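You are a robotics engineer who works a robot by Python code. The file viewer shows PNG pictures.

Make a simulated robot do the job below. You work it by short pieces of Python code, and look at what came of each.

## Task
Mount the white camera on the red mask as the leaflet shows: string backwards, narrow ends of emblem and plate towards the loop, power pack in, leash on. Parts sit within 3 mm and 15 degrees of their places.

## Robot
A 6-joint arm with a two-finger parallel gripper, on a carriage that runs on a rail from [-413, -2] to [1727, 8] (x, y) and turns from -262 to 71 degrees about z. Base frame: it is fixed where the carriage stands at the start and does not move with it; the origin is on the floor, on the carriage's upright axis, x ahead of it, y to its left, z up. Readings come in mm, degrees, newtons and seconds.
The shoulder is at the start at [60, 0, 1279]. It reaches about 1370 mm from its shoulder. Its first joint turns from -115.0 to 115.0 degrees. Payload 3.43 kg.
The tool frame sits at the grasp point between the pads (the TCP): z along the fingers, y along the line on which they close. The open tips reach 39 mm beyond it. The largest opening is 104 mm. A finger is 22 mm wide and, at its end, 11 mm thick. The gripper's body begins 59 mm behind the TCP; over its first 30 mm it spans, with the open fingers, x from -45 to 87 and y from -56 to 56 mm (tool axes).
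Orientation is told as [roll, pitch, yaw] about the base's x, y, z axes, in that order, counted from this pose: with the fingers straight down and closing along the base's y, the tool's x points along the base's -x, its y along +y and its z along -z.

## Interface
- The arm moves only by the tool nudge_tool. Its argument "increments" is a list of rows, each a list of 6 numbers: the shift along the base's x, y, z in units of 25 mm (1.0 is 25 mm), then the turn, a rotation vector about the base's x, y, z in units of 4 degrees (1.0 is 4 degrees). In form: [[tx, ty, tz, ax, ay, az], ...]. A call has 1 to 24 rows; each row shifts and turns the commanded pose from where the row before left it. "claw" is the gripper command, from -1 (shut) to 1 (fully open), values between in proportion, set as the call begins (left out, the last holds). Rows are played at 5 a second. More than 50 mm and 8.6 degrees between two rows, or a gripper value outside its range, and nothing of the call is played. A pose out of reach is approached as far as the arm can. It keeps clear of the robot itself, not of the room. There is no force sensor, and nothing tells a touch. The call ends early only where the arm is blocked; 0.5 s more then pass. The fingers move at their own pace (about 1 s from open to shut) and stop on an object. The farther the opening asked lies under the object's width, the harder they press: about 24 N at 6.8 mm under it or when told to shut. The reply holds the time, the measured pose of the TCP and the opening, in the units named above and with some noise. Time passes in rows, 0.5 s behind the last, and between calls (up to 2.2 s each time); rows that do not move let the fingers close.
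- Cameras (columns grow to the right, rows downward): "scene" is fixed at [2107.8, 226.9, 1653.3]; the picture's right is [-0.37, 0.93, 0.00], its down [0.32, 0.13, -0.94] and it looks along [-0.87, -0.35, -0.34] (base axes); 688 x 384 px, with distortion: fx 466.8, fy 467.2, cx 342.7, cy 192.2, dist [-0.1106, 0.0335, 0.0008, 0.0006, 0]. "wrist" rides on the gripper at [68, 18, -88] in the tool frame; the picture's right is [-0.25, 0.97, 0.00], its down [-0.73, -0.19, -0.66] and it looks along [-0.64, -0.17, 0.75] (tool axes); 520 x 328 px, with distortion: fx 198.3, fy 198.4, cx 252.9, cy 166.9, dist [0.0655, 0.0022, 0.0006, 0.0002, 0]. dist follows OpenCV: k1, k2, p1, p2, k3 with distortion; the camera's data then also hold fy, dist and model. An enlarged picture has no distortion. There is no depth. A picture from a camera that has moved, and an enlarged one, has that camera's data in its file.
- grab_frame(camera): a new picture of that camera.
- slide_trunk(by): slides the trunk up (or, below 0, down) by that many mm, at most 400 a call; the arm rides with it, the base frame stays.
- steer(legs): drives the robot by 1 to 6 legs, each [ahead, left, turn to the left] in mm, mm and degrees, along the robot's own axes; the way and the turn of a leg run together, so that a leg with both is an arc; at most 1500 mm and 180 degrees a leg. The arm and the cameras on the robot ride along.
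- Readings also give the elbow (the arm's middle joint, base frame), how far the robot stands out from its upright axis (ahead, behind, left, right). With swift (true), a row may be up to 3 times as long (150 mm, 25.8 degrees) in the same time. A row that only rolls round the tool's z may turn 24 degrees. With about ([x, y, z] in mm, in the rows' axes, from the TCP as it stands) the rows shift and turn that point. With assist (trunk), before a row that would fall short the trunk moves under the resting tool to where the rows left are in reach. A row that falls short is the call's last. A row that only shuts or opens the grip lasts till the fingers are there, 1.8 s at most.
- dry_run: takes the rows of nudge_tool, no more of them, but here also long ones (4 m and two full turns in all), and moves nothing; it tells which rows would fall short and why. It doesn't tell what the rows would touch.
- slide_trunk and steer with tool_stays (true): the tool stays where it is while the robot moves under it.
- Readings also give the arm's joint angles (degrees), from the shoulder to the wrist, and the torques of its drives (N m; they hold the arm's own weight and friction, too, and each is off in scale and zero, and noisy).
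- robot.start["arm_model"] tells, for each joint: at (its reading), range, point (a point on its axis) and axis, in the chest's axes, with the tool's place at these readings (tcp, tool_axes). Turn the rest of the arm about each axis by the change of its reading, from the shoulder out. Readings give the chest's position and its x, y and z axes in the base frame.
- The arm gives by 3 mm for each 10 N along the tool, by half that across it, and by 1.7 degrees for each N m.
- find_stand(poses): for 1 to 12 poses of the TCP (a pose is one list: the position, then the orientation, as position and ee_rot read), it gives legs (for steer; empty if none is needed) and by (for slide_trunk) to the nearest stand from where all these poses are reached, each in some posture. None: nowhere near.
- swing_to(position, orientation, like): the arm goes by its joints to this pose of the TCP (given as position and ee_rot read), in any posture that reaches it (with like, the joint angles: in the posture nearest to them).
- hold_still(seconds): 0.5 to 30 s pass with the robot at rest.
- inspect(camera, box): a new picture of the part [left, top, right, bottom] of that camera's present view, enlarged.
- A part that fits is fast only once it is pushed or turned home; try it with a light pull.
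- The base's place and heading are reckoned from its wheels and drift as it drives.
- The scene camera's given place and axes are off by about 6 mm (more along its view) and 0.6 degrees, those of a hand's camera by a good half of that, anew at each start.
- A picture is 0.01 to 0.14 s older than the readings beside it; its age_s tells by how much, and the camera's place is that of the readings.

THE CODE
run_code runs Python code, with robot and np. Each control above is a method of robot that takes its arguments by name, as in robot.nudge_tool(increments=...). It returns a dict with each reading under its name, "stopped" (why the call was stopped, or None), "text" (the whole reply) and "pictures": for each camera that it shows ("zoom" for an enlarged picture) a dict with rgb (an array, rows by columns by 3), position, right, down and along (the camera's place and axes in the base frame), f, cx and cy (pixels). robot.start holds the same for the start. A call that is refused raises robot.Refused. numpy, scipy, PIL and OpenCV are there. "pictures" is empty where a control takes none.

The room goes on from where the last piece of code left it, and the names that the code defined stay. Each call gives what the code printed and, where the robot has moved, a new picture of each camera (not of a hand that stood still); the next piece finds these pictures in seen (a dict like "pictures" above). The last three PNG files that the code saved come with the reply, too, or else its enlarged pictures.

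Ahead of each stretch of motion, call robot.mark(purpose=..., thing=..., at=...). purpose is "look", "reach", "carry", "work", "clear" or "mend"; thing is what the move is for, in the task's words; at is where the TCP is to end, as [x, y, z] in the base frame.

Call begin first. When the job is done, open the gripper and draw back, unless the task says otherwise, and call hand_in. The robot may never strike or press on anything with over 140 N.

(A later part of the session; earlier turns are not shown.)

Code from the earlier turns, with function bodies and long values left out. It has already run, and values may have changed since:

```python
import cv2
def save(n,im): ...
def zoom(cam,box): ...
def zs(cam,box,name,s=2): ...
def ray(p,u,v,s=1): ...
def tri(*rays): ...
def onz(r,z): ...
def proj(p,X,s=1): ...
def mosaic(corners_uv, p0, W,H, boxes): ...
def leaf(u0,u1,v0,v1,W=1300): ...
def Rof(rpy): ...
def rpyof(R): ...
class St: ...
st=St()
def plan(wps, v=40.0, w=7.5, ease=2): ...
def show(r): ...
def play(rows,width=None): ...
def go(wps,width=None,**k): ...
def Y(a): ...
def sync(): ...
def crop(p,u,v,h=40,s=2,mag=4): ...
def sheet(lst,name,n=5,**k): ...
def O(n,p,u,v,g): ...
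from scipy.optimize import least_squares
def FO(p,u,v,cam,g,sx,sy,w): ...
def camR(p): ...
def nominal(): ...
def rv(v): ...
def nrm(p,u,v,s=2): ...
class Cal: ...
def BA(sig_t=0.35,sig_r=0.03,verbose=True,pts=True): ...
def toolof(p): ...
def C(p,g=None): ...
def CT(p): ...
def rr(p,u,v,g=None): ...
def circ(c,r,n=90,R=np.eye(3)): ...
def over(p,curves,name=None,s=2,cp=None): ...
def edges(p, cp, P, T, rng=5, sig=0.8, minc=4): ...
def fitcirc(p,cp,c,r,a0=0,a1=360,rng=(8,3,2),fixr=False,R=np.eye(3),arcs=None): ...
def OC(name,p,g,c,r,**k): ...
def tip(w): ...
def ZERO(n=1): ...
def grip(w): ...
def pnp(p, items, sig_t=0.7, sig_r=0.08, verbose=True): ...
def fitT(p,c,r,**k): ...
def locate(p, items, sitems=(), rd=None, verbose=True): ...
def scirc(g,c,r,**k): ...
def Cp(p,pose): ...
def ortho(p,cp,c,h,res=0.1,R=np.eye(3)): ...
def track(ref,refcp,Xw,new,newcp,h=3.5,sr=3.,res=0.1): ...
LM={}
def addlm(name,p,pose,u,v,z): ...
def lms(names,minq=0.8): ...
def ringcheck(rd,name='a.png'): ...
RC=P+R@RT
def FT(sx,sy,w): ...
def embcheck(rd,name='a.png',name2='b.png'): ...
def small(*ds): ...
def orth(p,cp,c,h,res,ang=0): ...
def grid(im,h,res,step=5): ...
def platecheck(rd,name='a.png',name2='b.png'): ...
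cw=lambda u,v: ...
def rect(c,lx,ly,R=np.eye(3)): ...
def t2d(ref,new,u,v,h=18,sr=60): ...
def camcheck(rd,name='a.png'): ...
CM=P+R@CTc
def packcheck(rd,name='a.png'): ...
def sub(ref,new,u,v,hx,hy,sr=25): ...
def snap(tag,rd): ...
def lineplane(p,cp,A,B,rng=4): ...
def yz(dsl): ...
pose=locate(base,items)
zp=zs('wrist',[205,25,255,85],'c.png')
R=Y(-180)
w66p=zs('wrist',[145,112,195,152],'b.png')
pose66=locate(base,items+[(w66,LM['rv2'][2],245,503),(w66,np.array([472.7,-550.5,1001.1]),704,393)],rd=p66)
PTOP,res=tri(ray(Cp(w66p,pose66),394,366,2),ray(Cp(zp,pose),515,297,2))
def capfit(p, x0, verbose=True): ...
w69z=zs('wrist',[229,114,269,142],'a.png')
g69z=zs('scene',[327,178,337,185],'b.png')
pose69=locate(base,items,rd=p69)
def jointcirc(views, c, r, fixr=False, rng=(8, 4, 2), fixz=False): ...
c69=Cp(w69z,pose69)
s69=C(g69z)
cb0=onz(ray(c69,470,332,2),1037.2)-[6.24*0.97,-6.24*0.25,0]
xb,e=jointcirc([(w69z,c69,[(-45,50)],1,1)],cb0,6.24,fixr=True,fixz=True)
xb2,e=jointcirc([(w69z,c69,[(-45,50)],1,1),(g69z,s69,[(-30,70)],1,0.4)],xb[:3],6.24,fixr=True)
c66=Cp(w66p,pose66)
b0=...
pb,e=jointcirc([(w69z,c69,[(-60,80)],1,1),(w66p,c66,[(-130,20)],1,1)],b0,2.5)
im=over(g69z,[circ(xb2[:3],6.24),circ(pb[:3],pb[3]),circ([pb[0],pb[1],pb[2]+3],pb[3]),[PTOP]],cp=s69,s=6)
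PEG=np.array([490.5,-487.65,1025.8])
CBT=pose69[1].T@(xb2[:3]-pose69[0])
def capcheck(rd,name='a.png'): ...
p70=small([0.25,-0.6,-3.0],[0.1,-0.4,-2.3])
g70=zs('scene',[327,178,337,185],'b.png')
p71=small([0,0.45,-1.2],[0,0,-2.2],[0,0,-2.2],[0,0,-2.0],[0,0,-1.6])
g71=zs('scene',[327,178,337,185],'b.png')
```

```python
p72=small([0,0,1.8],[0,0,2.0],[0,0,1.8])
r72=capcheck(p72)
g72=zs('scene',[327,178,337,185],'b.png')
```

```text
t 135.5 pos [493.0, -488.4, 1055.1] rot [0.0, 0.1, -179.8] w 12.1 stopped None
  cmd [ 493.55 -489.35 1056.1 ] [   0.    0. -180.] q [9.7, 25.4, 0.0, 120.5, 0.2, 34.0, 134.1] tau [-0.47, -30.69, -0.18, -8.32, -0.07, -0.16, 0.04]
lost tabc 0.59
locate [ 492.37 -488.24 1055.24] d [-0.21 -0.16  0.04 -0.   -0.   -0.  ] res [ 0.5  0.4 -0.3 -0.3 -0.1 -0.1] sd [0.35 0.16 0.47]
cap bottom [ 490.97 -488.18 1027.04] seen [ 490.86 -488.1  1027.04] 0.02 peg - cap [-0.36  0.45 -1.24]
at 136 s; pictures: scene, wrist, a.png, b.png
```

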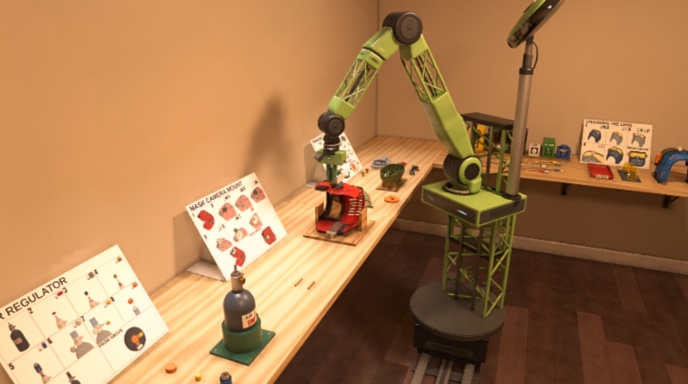

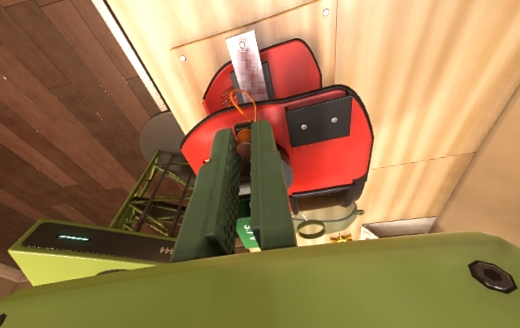

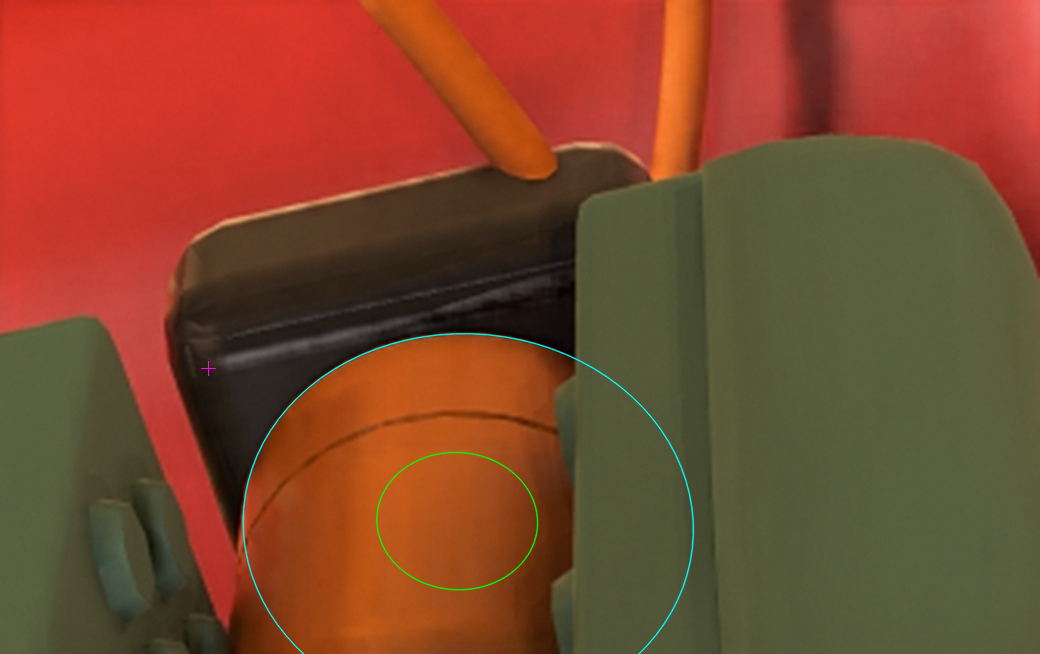

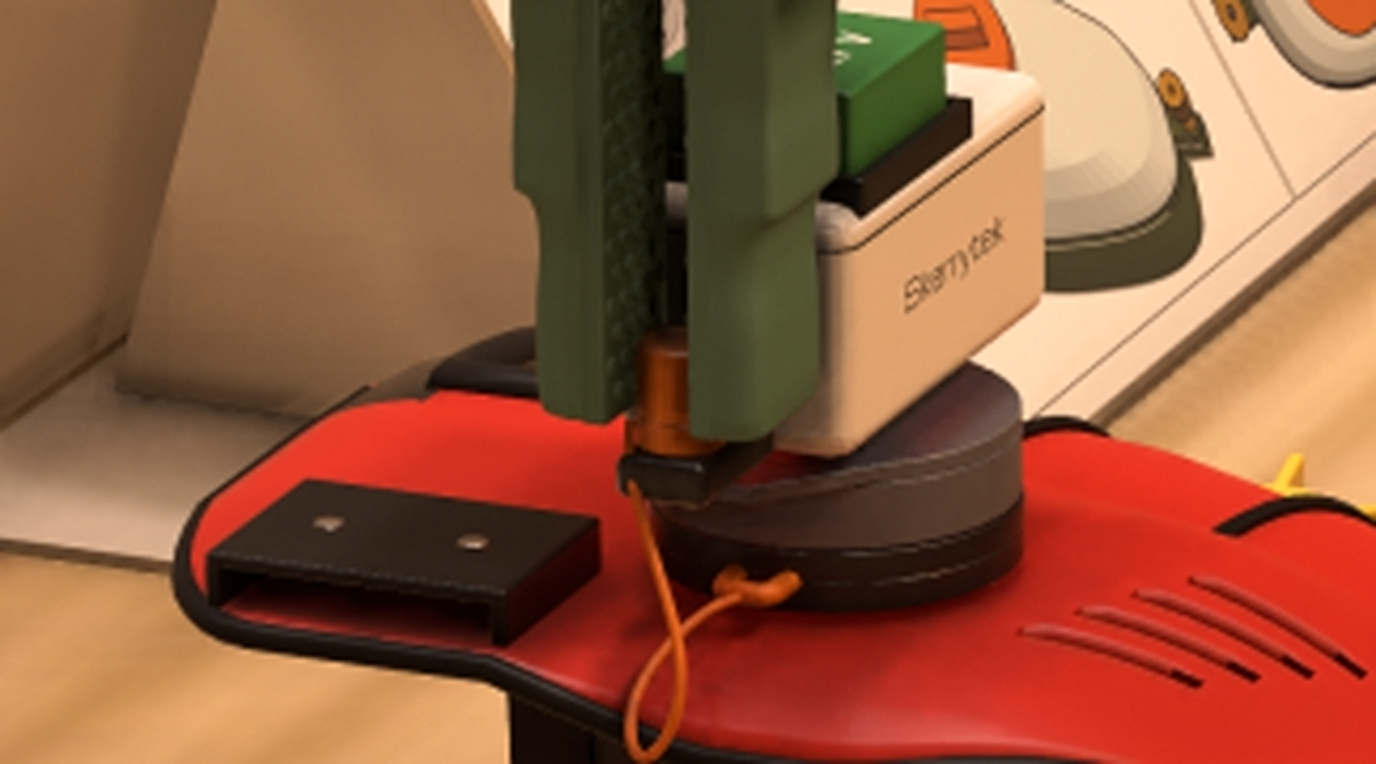

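```python
pts={'loop':(770,597),'ring front':(880,610),'ring right':(1020,560),'plate far':(1000,392),'cam front-top':(1035,95),'cam rear-bottom':(845,455),'text':(960,268),'pack':(940,40),'rivet':(472,541),'vent':(1240,668),'tab':(700,490)}
def sub2(ref,new,u,v,h=16,sr=34):
    a=cv2.resize(ref['rgb'],None,fx=2,fy=2,interpolation=cv2.INTER_CUBIC).astype(np.float32); b=cv2.resize(new['rgb'],None,fx=2,fy=2,interpolation=cv2.INTER_CUBIC).astype(np.float32)
    x0,y0=max(0,u-h-sr),max(0,v-h-sr)
    m=cv2.matchTemplate(b[y0:v+h+sr+1,x0:u+h+sr+1],a[v-h:v+h+1,u-h:u+h+1],cv2.TM_CCOEFF_NORMED); iy,ix=np.unravel_index(m.argmax(),m.shape)
    def pk(a,b,c): return 0.5*(a-c)/(a-2*b+c)
    dx=pk(*m[iy,ix-1:ix+2]) if 0<ix<m.shape[1]-1 else 0; dy=pk(*m[iy-1:iy+2,ix]) if 0<iy<m.shape[0]-1 else 0
    return np.round([x0+ix+h+dx-u,y0+iy+h+dy-v,m.max()],2)
print('px/mm',2*g70['f']/np.linalg.norm(C(g70)['position']-PEG))
for k,(u,v) in pts.items(): print(k,sub2(g70,g71,u,v),sub2(g70,g72,u,v))
for i,l in enumerate(st.log[-42:]): print(len(st.log)-42+i,l[0].round(1),np.round(l[2],1),l[4],np.round(l[6],2))
cr=lambda g: cv2.resize(g['rgb'][170:330,290:540],None,fx=3,fy=3,interpolation=cv2.INTER_CUBIC)
save('a.png',np.vstack([np.hstack([cr(g70),cr(g71)]),np.hstack([cr(g72),cr(g70)])]))
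```

```text
px/mm 7.319046910476599
loop [-2.12  6.11  0.99] [-4.31 -8.33  0.99]
ring front [10.07 -0.04  0.98] [ 4.16 -7.9   0.94]
ring right [-0.1  -6.78  1.  ] [-2.33 -9.21  0.99]
plate far [ -5.93 -12.1    1.  ] [-1.29 -8.81  1.  ]
cam front-top [-7.4  -8.34  0.93] [-0.36 -9.09  0.99]
cam rear-bottom [-6.31 10.11  0.99] [-4.74 -8.64  1.  ]
text [-8.07 -0.09  0.89] [-4.02 -8.41  0.85]
pack [-12.07   0.9    0.97] [-3.47 -9.1   0.86]
rivet [0.05 0.   1.  ] [0.05 0.02 1.  ]
vent [-0.01 -0.02  1.  ] [-0.03  0.    1.  ]
tab [-10.51  18.88   0.88] [-9.32 -9.51  0.86]
40 [ 440.3 -488.8 1055.8] [ 439.3 -488.1 1054. ] 28.4 [  0.49 -27.59   0.06  -6.85   0.08   0.12   0.  ]
41 [ 689.  -506.2  840. ] [ 685.6 -505.2  839.1] 59.4 [  0.69 -42.24   0.06  -5.77  -0.12  -0.07   0.01]
42 [ 688.7 -506.6  814.3] [ 687.9 -505.3  814.5] 59.4 [  0.62 -43.87   0.32  -5.52  -0.1   -0.04  -0.04]
43 [ 688.7 -506.6  814.3] [ 687.8 -505.4  814.4] 52.4 [  0.39 -43.78   0.06  -5.78  -0.06  -0.02  -0.02]
44 [ 439.7 -488.4 1043. ] [ 437.2 -488.3 1041.1] 52.4 [  0.3  -28.41   0.11  -6.56  -0.11   0.14   0.  ]
45 [ 441.1 -489.1 1040.4] [ 439.6 -487.6 1039.3] 52.4 [  0.48 -28.54   0.29  -6.53   0.02   0.2    0.01]
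46 [ 440.5 -489.4 1035.4] [ 438.7 -487.5 1036. ] 52.4 [  1.1  -27.83  -0.01  -6.75  -0.35  -0.35   0.12]
47 [ 440.5 -489.4 1031. ] [ 438.7 -487.6 1035.6] 52.4 [  1.51 -23.02   0.16  -5.2   -0.4   -1.05   0.1 ]
48 [ 440.5 -489.4 1038.2] [ 438.8 -487.7 1035.5] 52.4 [  0.64 -31.58  -0.09  -8.84  -0.21  -0.73   0.05]
49 [ 823.4 -550.6  880. ] [ 822.7 -549.7  878.3] 58.2 [ -0.31 -48.16  -0.01  -8.38   0.07  -0.41   0.08]
50 [ 822.4 -550.2  826.5] [ 819.8 -549.8  826. ] 46.2 [  0.59 -49.     0.04  -7.82  -0.04  -0.05   0.03]
51 [ 822.4 -550.2  826.5] [ 819.7 -549.8  826.1] 36.3 [  0.35 -48.54  -0.22  -7.99  -0.04  -0.05   0.02]
52 [ 440.6 -488.7 1068.6] [ 437.7 -488.5 1067.3] 36.3 [  0.71 -27.2   -0.06  -6.95  -0.01  -0.01  -0.02]
53 [ 440.8 -488.8 1064. ] [ 438.6 -486.6 1062.5] 36.3 [  0.53 -28.46  -0.05  -7.21  -0.03   0.11  -0.03]
54 [ 440.9 -488.7 1059.9] [ 439.2 -487.7 1059.7] 36.3 [ -0.79 -27.23  -0.05  -6.05   0.39   0.54  -0.05]
55 [ 440.9 -488.7 1055.7] [ 439.1 -487.9 1059.8] 36.3 [  0.43 -21.35   0.17  -3.7    0.07   0.1   -0.03]
56 [ 440.9 -488.7 1063.3] [ 439.3 -488.  1059.9] 36.3 [ -1.17 -31.65  -0.05  -9.49   0.75  -0.27  -0.17]
57 [ 763.3 -517.3  842. ] [ 761.6 -515.   839.7] 43.9 [  0.56 -45.27   0.12  -6.98   0.04  -0.02  -0.01]
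58 [ 763.9 -517.6  814.5] [ 762.3 -516.9  813.4] 37.5 [  0.36 -46.27   0.3   -6.46  -0.03  -0.02   0.  ]
59 [ 763.9 -517.6  814.5] [ 762.3 -516.9  813.4] 30.0 [  0.51 -45.94   0.12  -6.79  -0.05   0.07  -0.01]
60 [ 451.7 -488.6 1105.5] [ 450.1 -488.1 1103.9] 30.0 [  0.31 -26.78   0.04  -7.98  -0.11  -0.04   0.  ]
61 [ 452.  -488.3 1094.9] [ 450.9 -487.2 1094.8] 30.0 [  0.75 -27.08   0.09  -7.46   0.01  -0.05  -0.01]
62 [ 451.6 -488.3 1087.9] [ 450.6 -488.1 1089.2] 30.0 [  1.06 -25.23   0.18  -6.64  -0.21  -0.01   0.04]
63 [ 451.6 -488.3 1084.1] [ 450.7 -488.1 1089.1] 30.0 [  0.33 -20.99  -0.18  -4.15  -0.24  -0.11   0.02]
64 [ 451.6 -488.3 1092.3] [ 450.  -487.3 1092.6] 30.0 [ -0.04 -26.67   0.06  -7.64  -0.12  -0.16   0.06]
65 [ 451.7 -488.4 1080.7] [ 450.8 -488.9 1087.7] 30.0 [  0.54 -18.01  -0.05  -2.44  -0.03  -0.02  -0.03]
66 [ 451.7 -488.4 1091.9] [ 450.3 -488.2 1091.4] 30.0 [  0.07 -27.03   0.01  -7.88  -0.03   0.08   0.02]
67 [ 451.8 -488.3 1086.1] [ 450.3 -487.  1089.3] 30.0 [ -0.37 -23.07   0.11  -5.09  -0.02   0.66   0.02]
68 [ 451.8 -488.3 1076.1] [ 451.  -488.5 1084.9] 30.0 [  0.41 -16.86   0.23  -2.1    0.02  -0.32  -0.04]
69 [ 451.8 -488.3 1086. ] [ 450.1 -487.9 1085.1] 30.0 [  0.38 -27.02   0.2   -7.56   0.11   0.13  -0.04]
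70 [ 451.8 -488.3 1087.4] [ 451.2 -485.7 1087.4] 30.0 [  0.52 -27.4    0.11  -7.71  -0.06  -0.07   0.03]
71 [ 451.8 -488.3 1085.5] [ 450.3 -487.9 1085.8] 30.0 [  0.22 -27.72  -0.08  -7.51   0.02  -0.04   0.02]
72 [ 451.3 -489.1 1100.5] [ 449.  -489.3 1100.5] 34.0 [  0.48 -26.75   0.26  -7.93   0.01   0.08   0.  ]
73 [ 451.3 -489.1 1090.5] [ 450.3 -488.8 1091.2] 0.0 [  0.55 -25.76   0.18  -6.65  -0.1    0.25   0.03]
74 [ 451.3 -489.1 1070.5] [ 450.6 -488.8 1091.1] 0.0 [ 2.92 -3.04  0.44  6.4  -0.64  0.5   0.01]
75 [ 478.8 -540.7 1058. ] [ 478.2 -539.8 1058.5] 0.0 [  0.43 -31.46   0.12  -7.41   0.08  -0.05  -0.03]
76 [ 479.1 -541.5 1029.9] [ 479.5 -539.1 1028.4] 20.2 [  0.34 -32.55   0.25  -7.25  -0.14  -0.11   0.03]
77 [ 479.1 -541.5 1029.9] [ 479.4 -539.1 1028.5] 12.1 [  0.43 -32.09  -0.04  -7.    -0.03  -0.01   0.  ]
78 [ 493.2 -488.8 1065. ] [ 492.6 -487.  1064.8] 12.1 [  0.62 -29.6    0.14  -7.44   0.05  -0.09  -0.03]
79 [ 493.6 -489.8 1059.7] [ 492.4 -488.7 1059.1] 12.1 [  0.37 -29.76   0.05  -7.48  -0.03   0.15  -0.02]
80 [ 493.6 -489.4 1050.5] [ 494.4 -488.8 1051.6] 12.1 [  1.91 -27.57   0.3   -5.22  -0.44   0.69   0.04]
81 [ 493.6 -489.4 1056.1] [ 493.  -488.4 1055.1] 12.1 [ -0.47 -30.69  -0.18  -8.32  -0.07  -0.16   0.04]
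at 136 s; pictures: a.png
```

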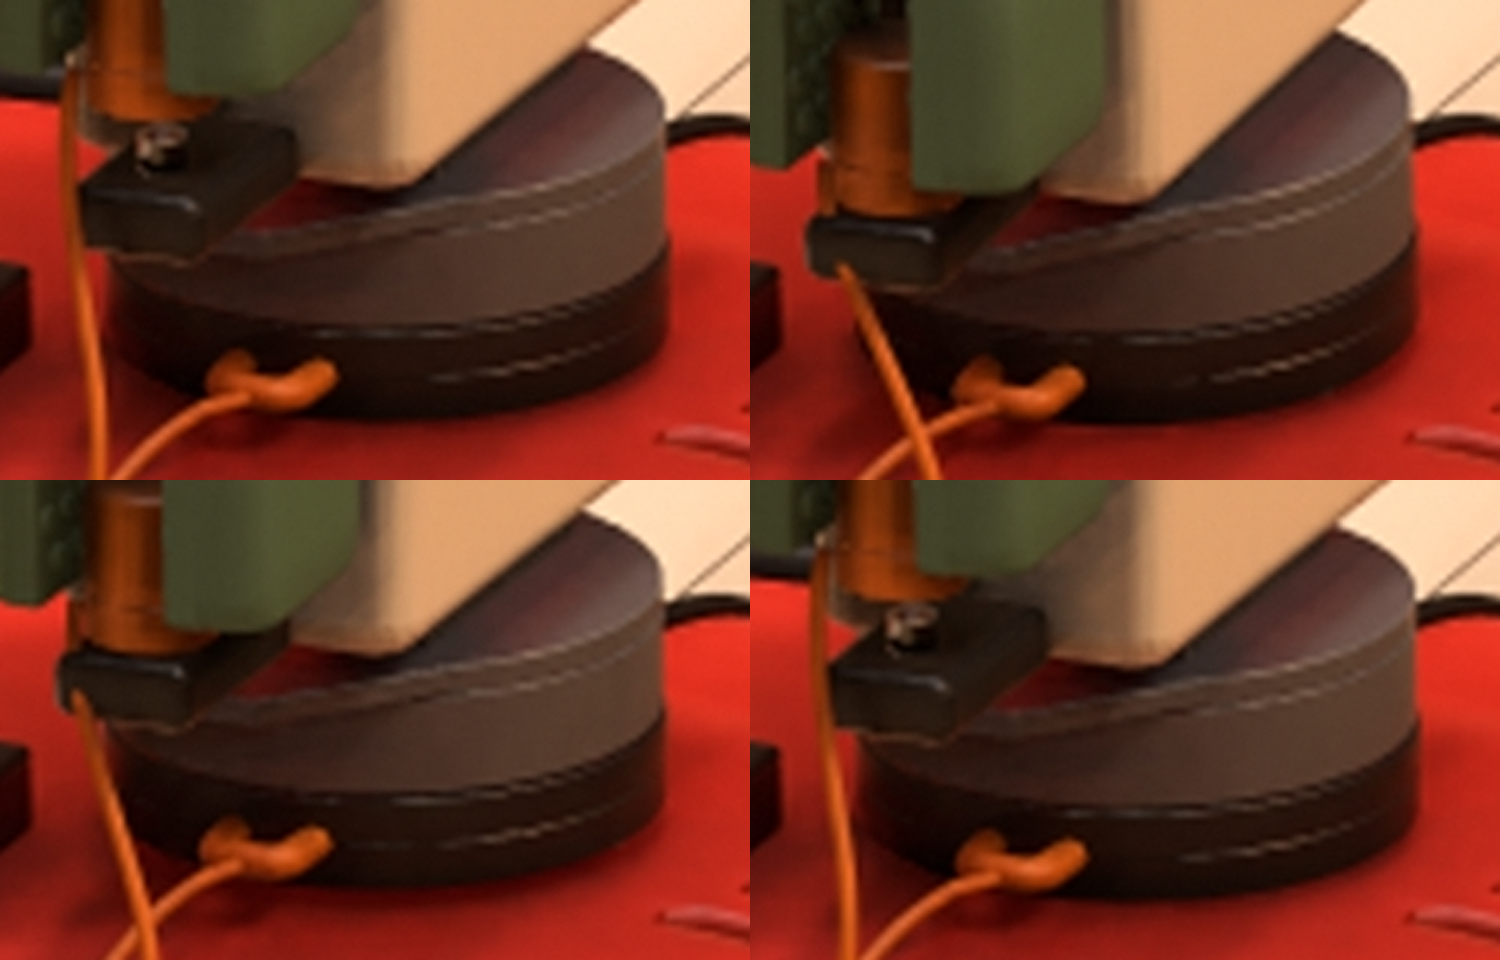

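```python
robot.mark(purpose='mend',thing='ring (press the stack home again by the white camera)',at=[439.3,-487.9,1059.8])
p73=small([-0.3,0.4,-2.2])
g73=zoom('scene',[327,178,337,185])
for k in ('loop','ring right','plate far','cam front-top','cam rear-bottom','tab'): print(k,sub2(g70,g73,*pts[k]))
p74=grip(50)
g74=zs('scene',[327,178,337,185],'a.png')
for k in ('loop','ring right','plate far','cam front-top','tab'): print(k,sub2(g70,g74,*pts[k]))
w74=zs('wrist',[180,85,310,175],'b.png')
rows=plan([([480,-488.8,1059.5],R),([440.9,-488.7,1060],R)],v=14,ease=2)
print(len(rows)); print(robot.dry_run(increments=rows)['text'])
```

```text
t 136.0 pos [491.5, -487.6, 1052.6] rot [0.0, 0.1, -179.8] w 12.1 stopped None
  cmd [ 493.25 -488.95 1053.9 ] [   0.    0. -180.] q [9.7, 25.5, 0.0, 120.6, 0.1, 33.9, 134.1] tau [0.04, -30.52, 0.27, -7.56, -0.05, -0.1, 0.02]
loop [-4.19 -0.14  1.  ]
ring right [-2.07 -1.24  1.  ]
plate far [-2.08 -1.97  1.  ]
cam front-top [-0.47 -1.51  0.98]
cam rear-bottom [-5.45 -0.16  1.  ]
tab [-8.81 -0.39  0.9 ]
t 136.8 pos [491.5, -487.5, 1052.8] rot [0.0, 0.1, -179.7] w 50.1 stopped None
  cmd [ 493.25 -488.95 1053.9 ] [   0.    0. -180.] q [9.7, 25.5, 0.0, 120.5, 0.1, 33.9, 134.1] tau [0.11, -29.72, 0.1, -7.25, -0.11, 0.02, -0.01]
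loop [-3.85  2.7   0.99]
ring right [-1.02  2.06  1.  ]
plate far [0.19 3.8  1.  ]
cam front-top [1.01 3.51 0.99]
tab [-8.59  1.18  0.89]
6
every row is in reach
at 137 s; pictures: scene, wrist, a.png, b.png
```

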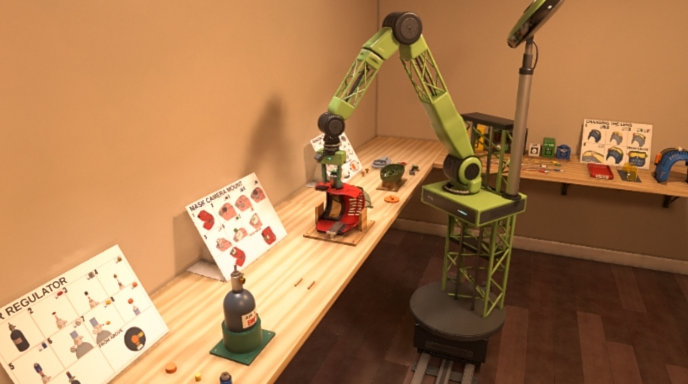

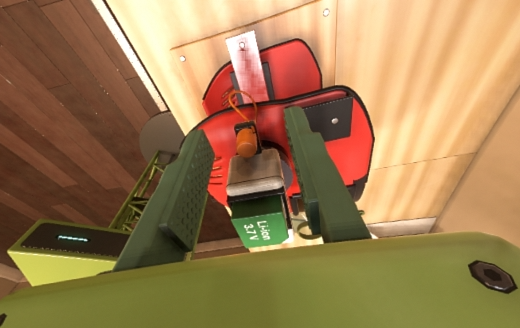

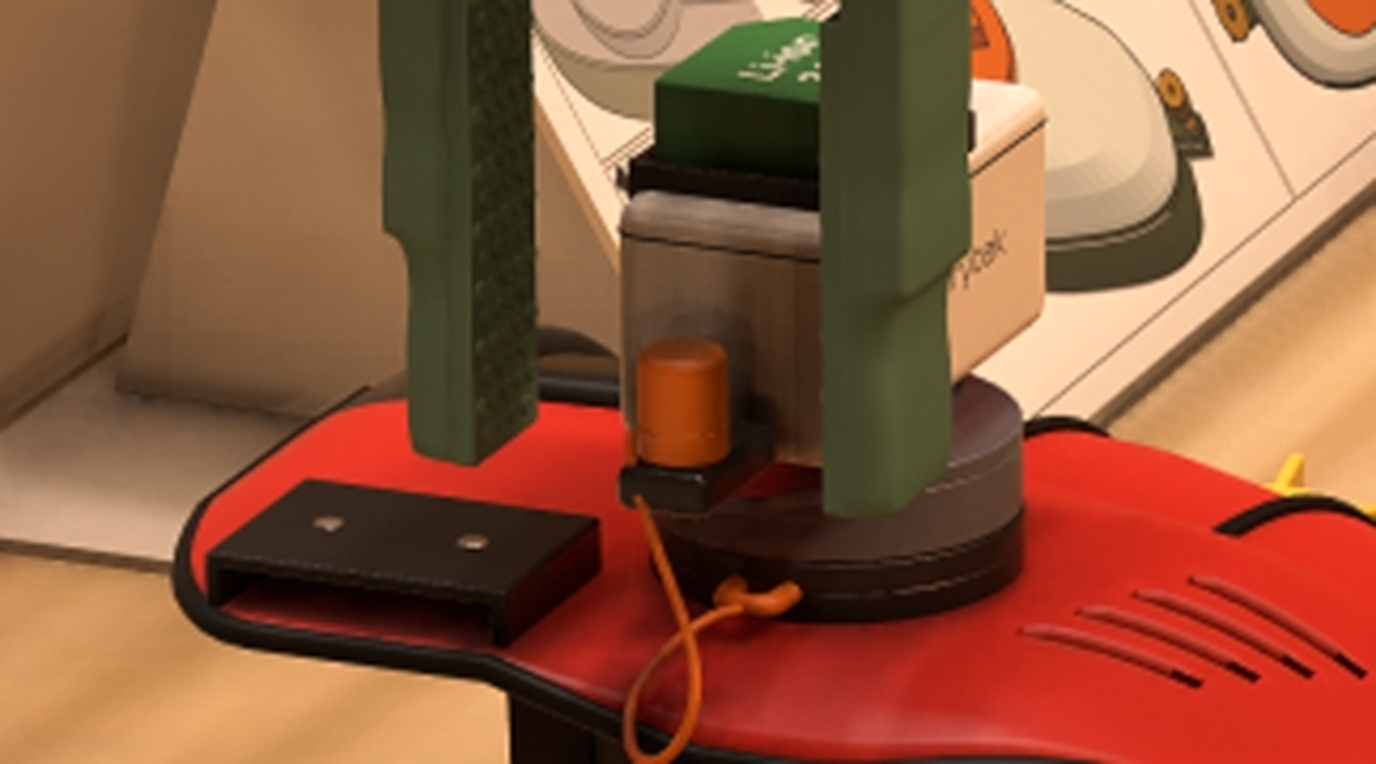

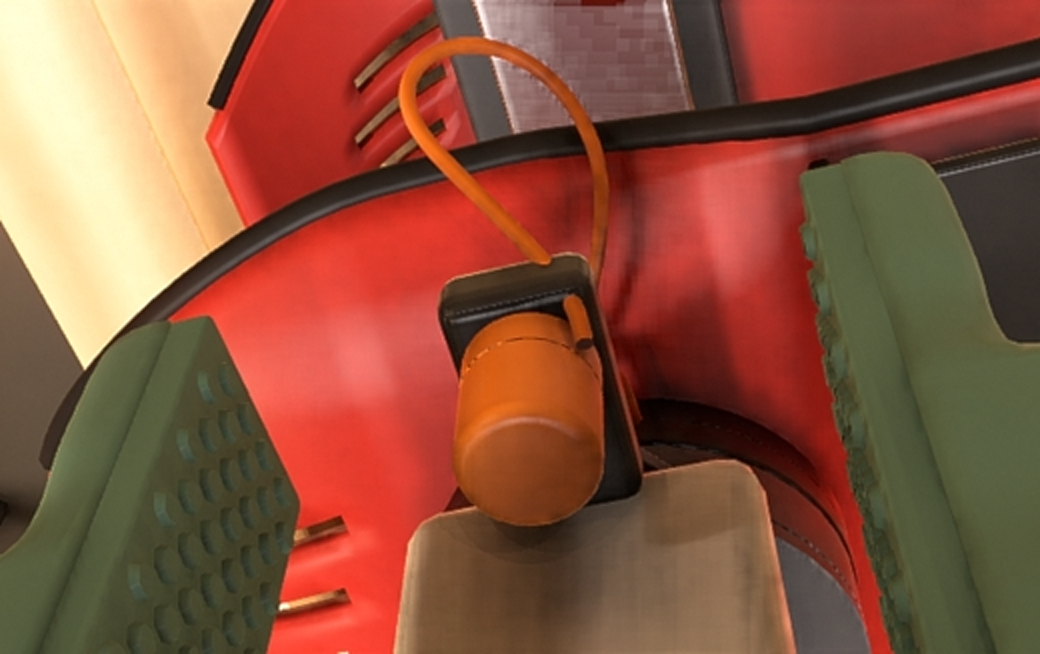

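```python
p75=play(rows)
base,items=lms(['rv2','h2','h1'],minq=0.6)
pose75=locate(base,items,rd=p75)
print('RC',RC,'CM',CM)
g75=zs('scene',[327,178,337,185],'a.png')
w75=zs('wrist',[170,20,330,150],'b.png')
```

```text
t 138.4 pos [438.9, -488.3, 1059.0] rot [0.0, 0.2, -179.7] w 50.1 stopped None
  cmd [ 440.9 -488.7 1060. ] [   0.    0. -180.] q [13.3, 23.0, 0.0, 124.7, 0.2, 32.1, 130.5] tau [0.47, -27.59, 0.16, -7.06, -0.13, 0.11, 0.06]
locate [ 438.62 -487.2  1059.3 ] d [-0.32 -0.13 -0.06  0.    0.   -0.  ] res [ 0.   0.3  0.2 -0.1 -0.1 -0.1] sd [0.19 0.16 0.49]
RC [ 438.3  -487.93 1004.47] CM [ 438.06 -487.96 1055.13]
at 138 s; pictures: scene, wrist, a.png, b.png
```

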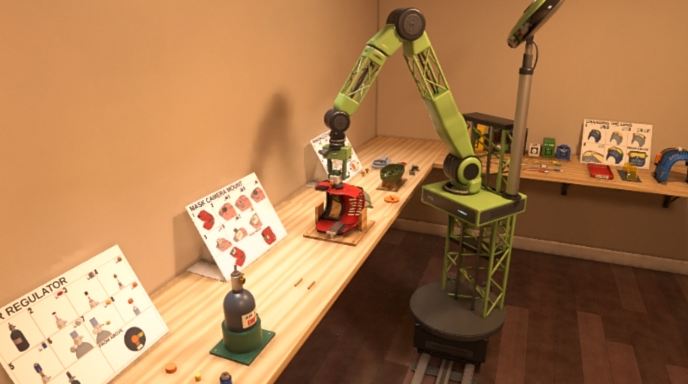

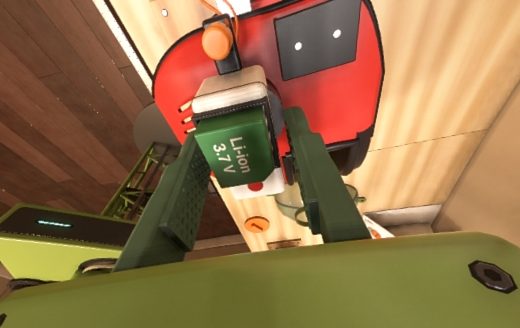

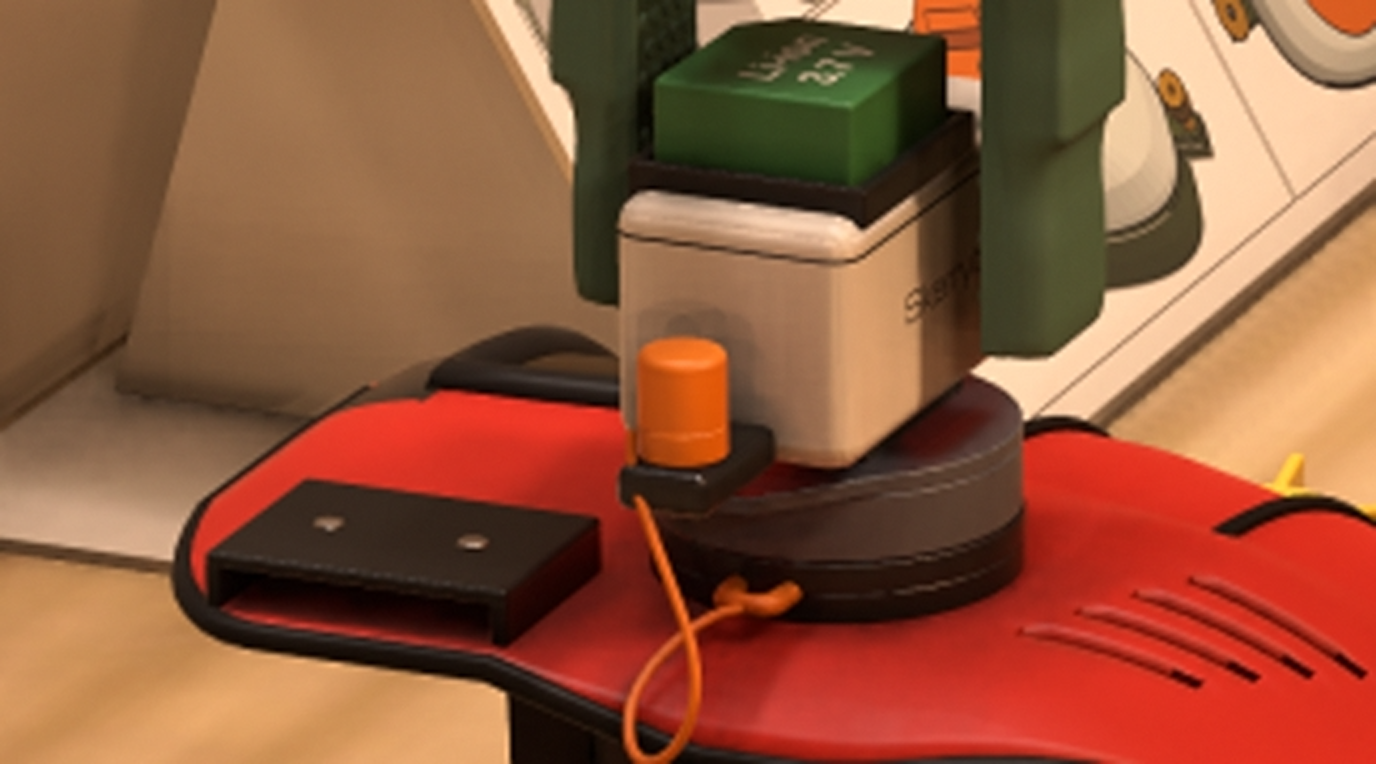

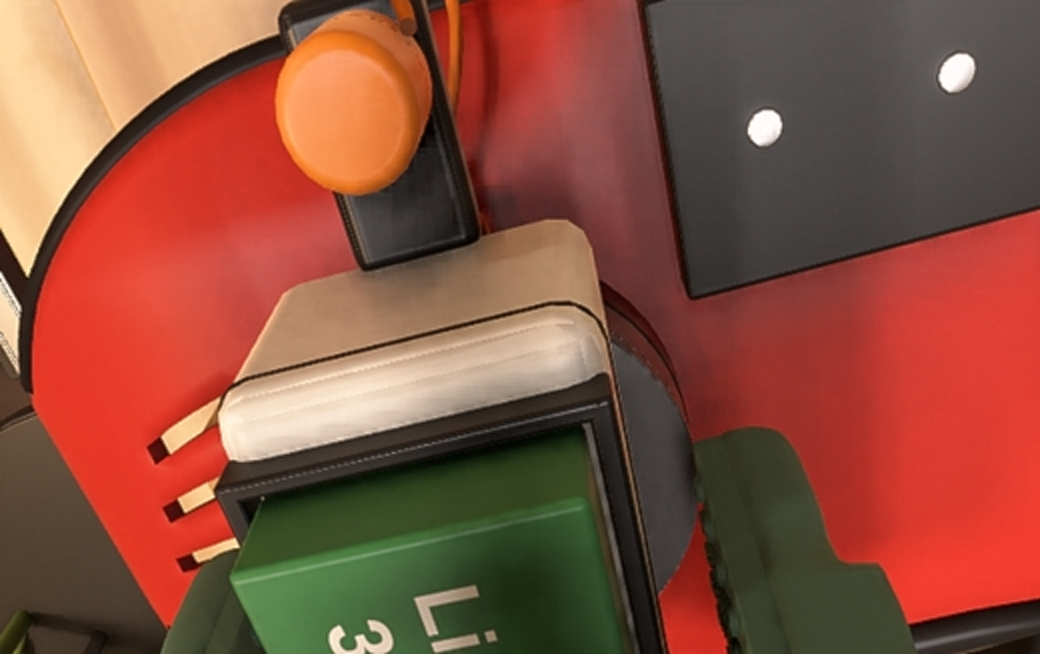

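```python
def stackmove(tag):
    g=zoom('scene',[327,178,337,185])
    print(tag,{k:tuple(sub2(g70,g,*pts[k])[:2]) for k in ('loop','cam rear-bottom','tab','rivet')})
    return g
np.set_printoptions(legacy='1.25')
p76=grip(29)
g76=stackmove('gripped')
p77=small([0,-0.2,-2],[0,0,-2],[0,0,-1.6],[0,0,0])
g77=stackmove('pressed')
save('a.png',cv2.resize(g77['rgb'],None,fx=2,fy=2,interpolation=cv2.INTER_CUBIC))
```

```text
t 139.5 pos [438.8, -488.3, 1058.9] rot [0.0, 0.1, -179.8] w 36.2 stopped None
  cmd [ 440.9 -488.7 1060. ] [   0.    0. -180.] q [13.3, 23.0, 0.0, 124.7, 0.2, 32.2, 130.4] tau [0.52, -27.79, 0.22, -7.04, 0.06, -0.02, -0.01]
gripped {'loop': (1.81, 3.01), 'cam rear-bottom': (0.67, 3.21), 'tab': (1.09, 3.72), 'rivet': (-0.1, -0.05)}
t 140.4 pos [439.0, -488.4, 1058.8] rot [0.0, 0.1, -179.8] w 36.2 stopped None
  cmd [ 440.9 -488.9 1054.4] [   0.    0. -180.] q [13.3, 23.1, 0.0, 124.6, 0.0, 32.4, 130.7] tau [-1.05, -22.36, 0.25, -5.49, 0.35, -1.36, 0.01]
pressed {'loop': (0.88, 3.69), 'cam rear-bottom': (0.31, 4.41), 'tab': (-0.51, 4.81), 'rivet': (-0.12, -0.05)}
at 140 s; pictures: scene, wrist, a.png
```

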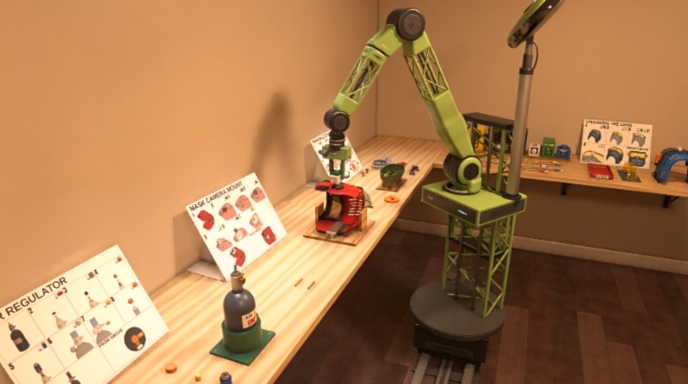

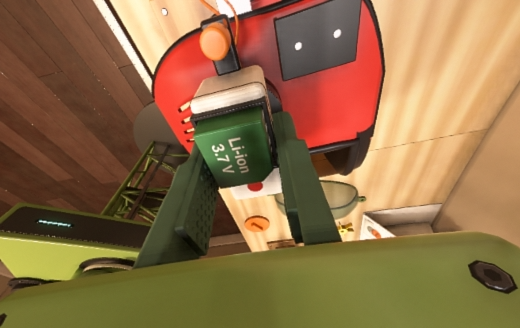

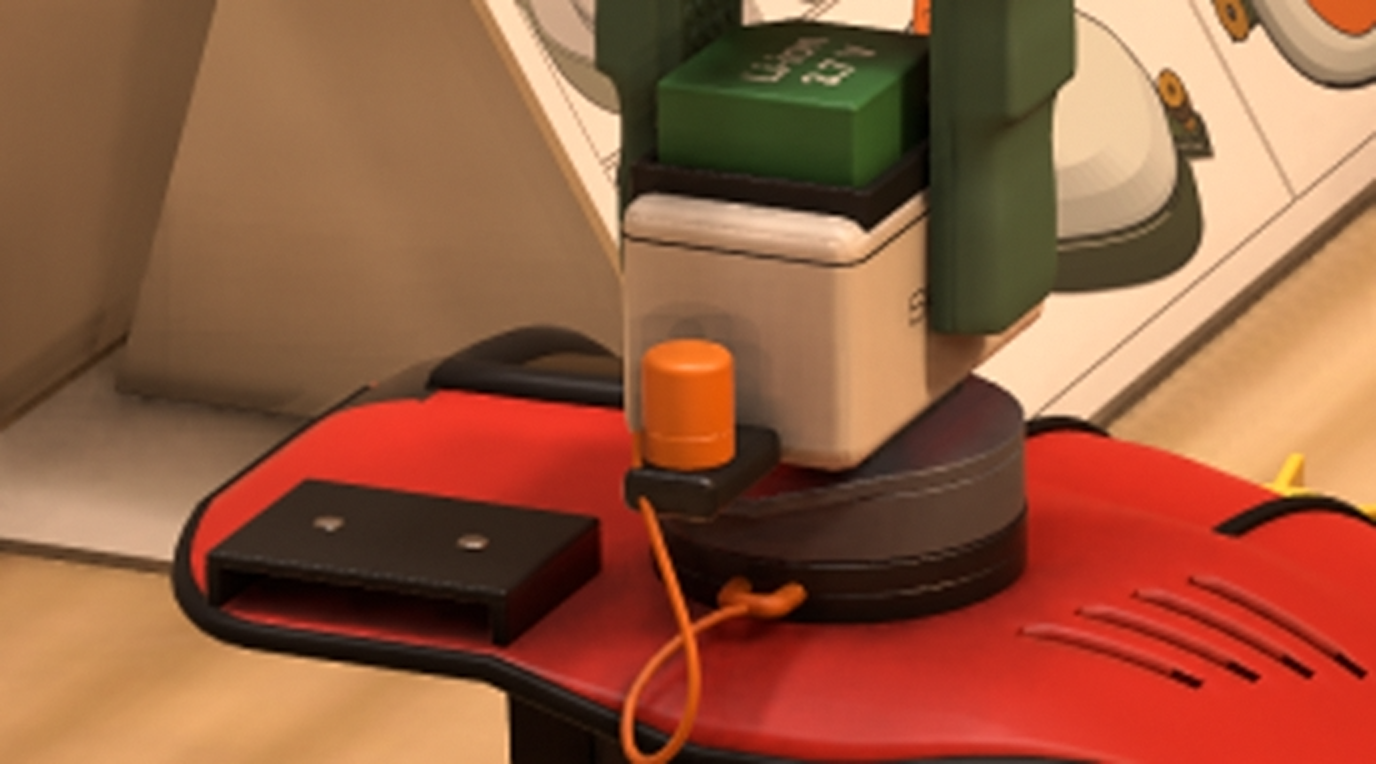

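```python
p78=small([0,0,3],[0,0,3],[0,0,1.8])
g78=stackmove('pulled')
save('a.png',cv2.resize(g78['rgb'],None,fx=2,fy=2,interpolation=cv2.INTER_CUBIC))
```

```text
t 141.3 pos [439.3, -488.9, 1061.0] rot [0.1, 0.2, -179.8] w 36.2 stopped None
  cmd [ 440.9 -488.9 1062.2] [   0.    0. -180.] q [13.3, 22.9, 0.0, 124.6, 0.0, 32.4, 130.6] tau [-0.02, -28.18, 0.23, -7.24, -0.01, -0.16, -0.01]
pulled {'loop': (2.14, -7.69), 'cam rear-bottom': (0.68, -8.12), 'tab': (0.52, -8.03), 'rivet': (-0.04, -0.06)}
at 141 s; pictures: scene, wrist, a.png
```

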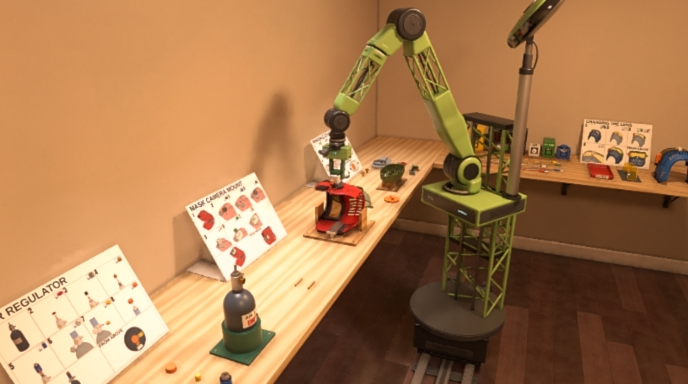

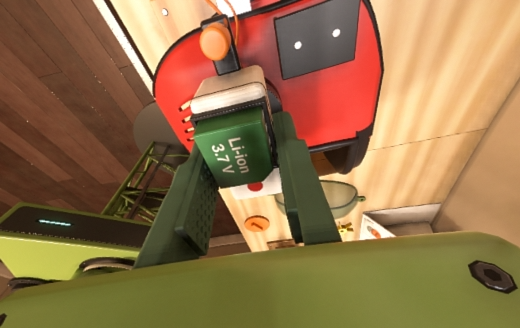

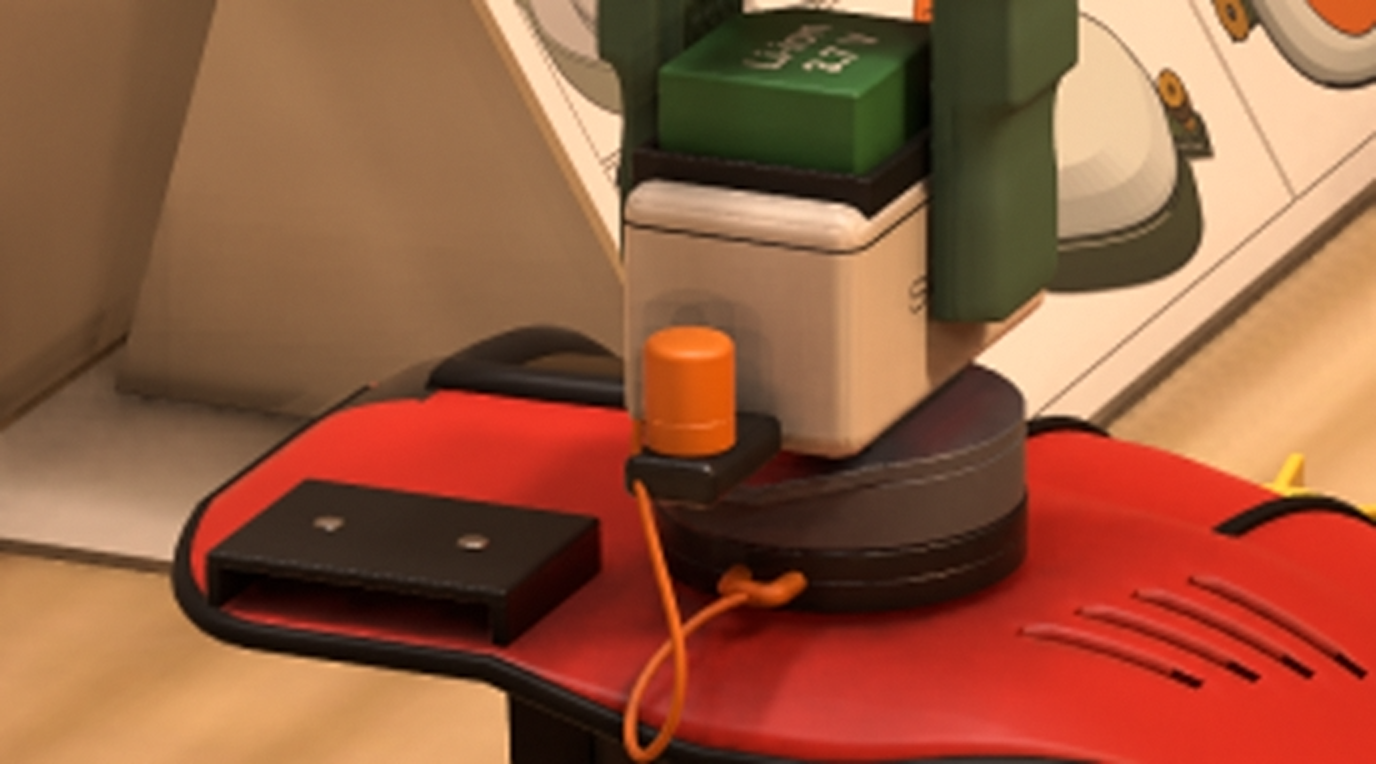

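```python
base,items=lms(['rv2','h2','h1'],minq=0.6); pose78=locate(base,items,rd=p78)
p79=small([0,0,3.2],[0,0,3.3])
base,items=lms(['rv2','h2','h1'],minq=0.6); pose79=locate(base,items,rd=p79)
g79=zoom('scene',[327,178,337,185])
print({k:tuple(sub2(g70,g79,*pts[k],sr=70)) for k in ('loop','cam rear-bottom','tab','rivet')})
save('a.png',cv2.resize(g79['rgb'],None,fx=2,fy=2,interpolation=cv2.INTER_CUBIC))
```

```text
locate [ 438.63 -487.1  1061.1 ] d [-0.52  1.05 -0.37  0.02  0.01  0.  ] res [-0.3  0.2  0.3 -0.  -0.4 -0.1] sd [0.19 0.16 0.49]
t 142.1 pos [438.8, -488.0, 1068.9] rot [0.1, 0.2, -179.9] w 36.2 stopped None
  cmd [ 440.9 -488.9 1068.7] [   0.    0. -180.] q [13.3, 22.4, 0.0, 124.3, 0.2, 33.2, 130.5] tau [0.28, -27.42, 0.18, -7.49, -0.07, -0.14, -0.03]
locate [ 438.86 -487.21 1068.04] d [-0.1   0.02 -0.35  0.01  0.    0.  ] res [ 0.2  0.3  0.2 -0.1 -0.5 -0.3] sd [0.19 0.17 0.51]
{'loop': (-0.17, -52.75, 0.99), 'cam rear-bottom': (-1.28, -53.88, 0.99), 'tab': (-2.7, -54.85, 0.95), 'rivet': (-0.18, -0.07, 1.0)}
at 142 s; pictures: scene, wrist, a.png
```

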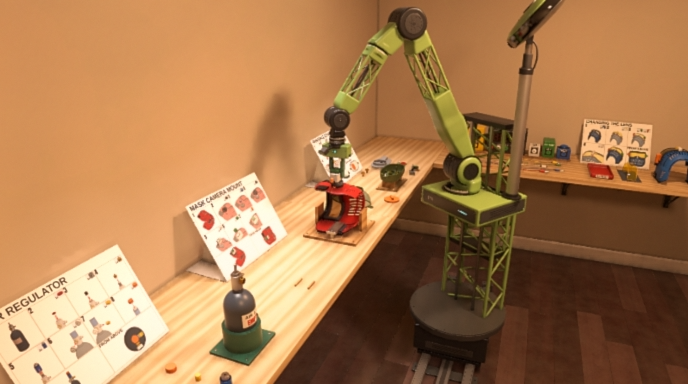

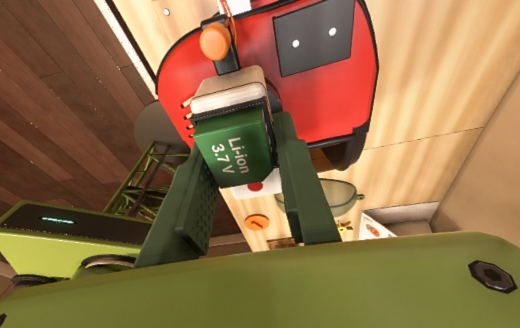

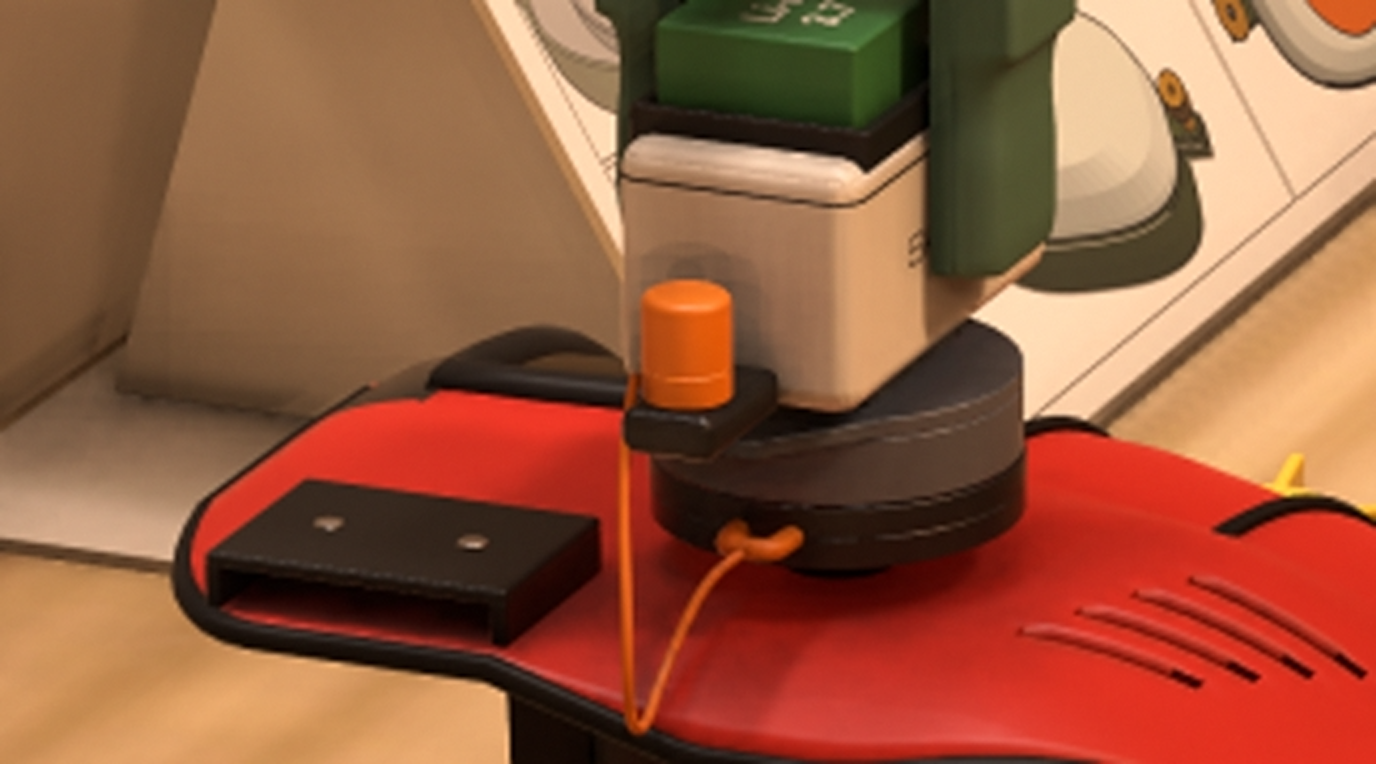

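```python
p80=small([-0.1,0.05,-2.5],[0,0,-3],[0,0,-3],[0,0,-2.5],[0,0,-2])
g80=stackmove('pressed')
p81=small([0,0,3.2],[0,0,3.0])
g81=stackmove('pulled')
save('a.png',cv2.resize(g81['rgb'],None,fx=2,fy=2,interpolation=cv2.INTER_CUBIC))
```

```text
t 143.4 pos [440.2, -487.1, 1059.7] rot [0.2, 0.2, -179.9] w 36.2 stopped None
  cmd [ 440.8  -488.85 1055.7 ] [   0.    0. -180.] q [13.3, 23.1, 0.0, 124.7, 0.2, 32.1, 130.4] tau [0.29, -22.51, 0.03, -4.38, 0.05, -0.4, -0.03]
pressed {'loop': (1.87, 3.12), 'cam rear-bottom': (0.09, 3.79), 'tab': (1.0, 3.95), 'rivet': (-0.12, -0.05)}
t 144.2 pos [439.0, -487.0, 1060.6] rot [0.2, 0.1, -179.8] w 36.2 stopped None
  cmd [ 440.8  -488.85 1061.9 ] [   0.    0. -180.] q [13.3, 22.9, 0.0, 124.6, 0.2, 32.4, 130.5] tau [0.22, -28.17, 0.05, -7.39, -0.08, -0.05, 0.02]
pulled {'loop': (0.6, -5.38), 'cam rear-bottom': (-0.64, -4.99), 'tab': (0.42, -5.23), 'rivet': (-0.07, -0.05)}
at 144 s; pictures: scene, wrist, a.png
```

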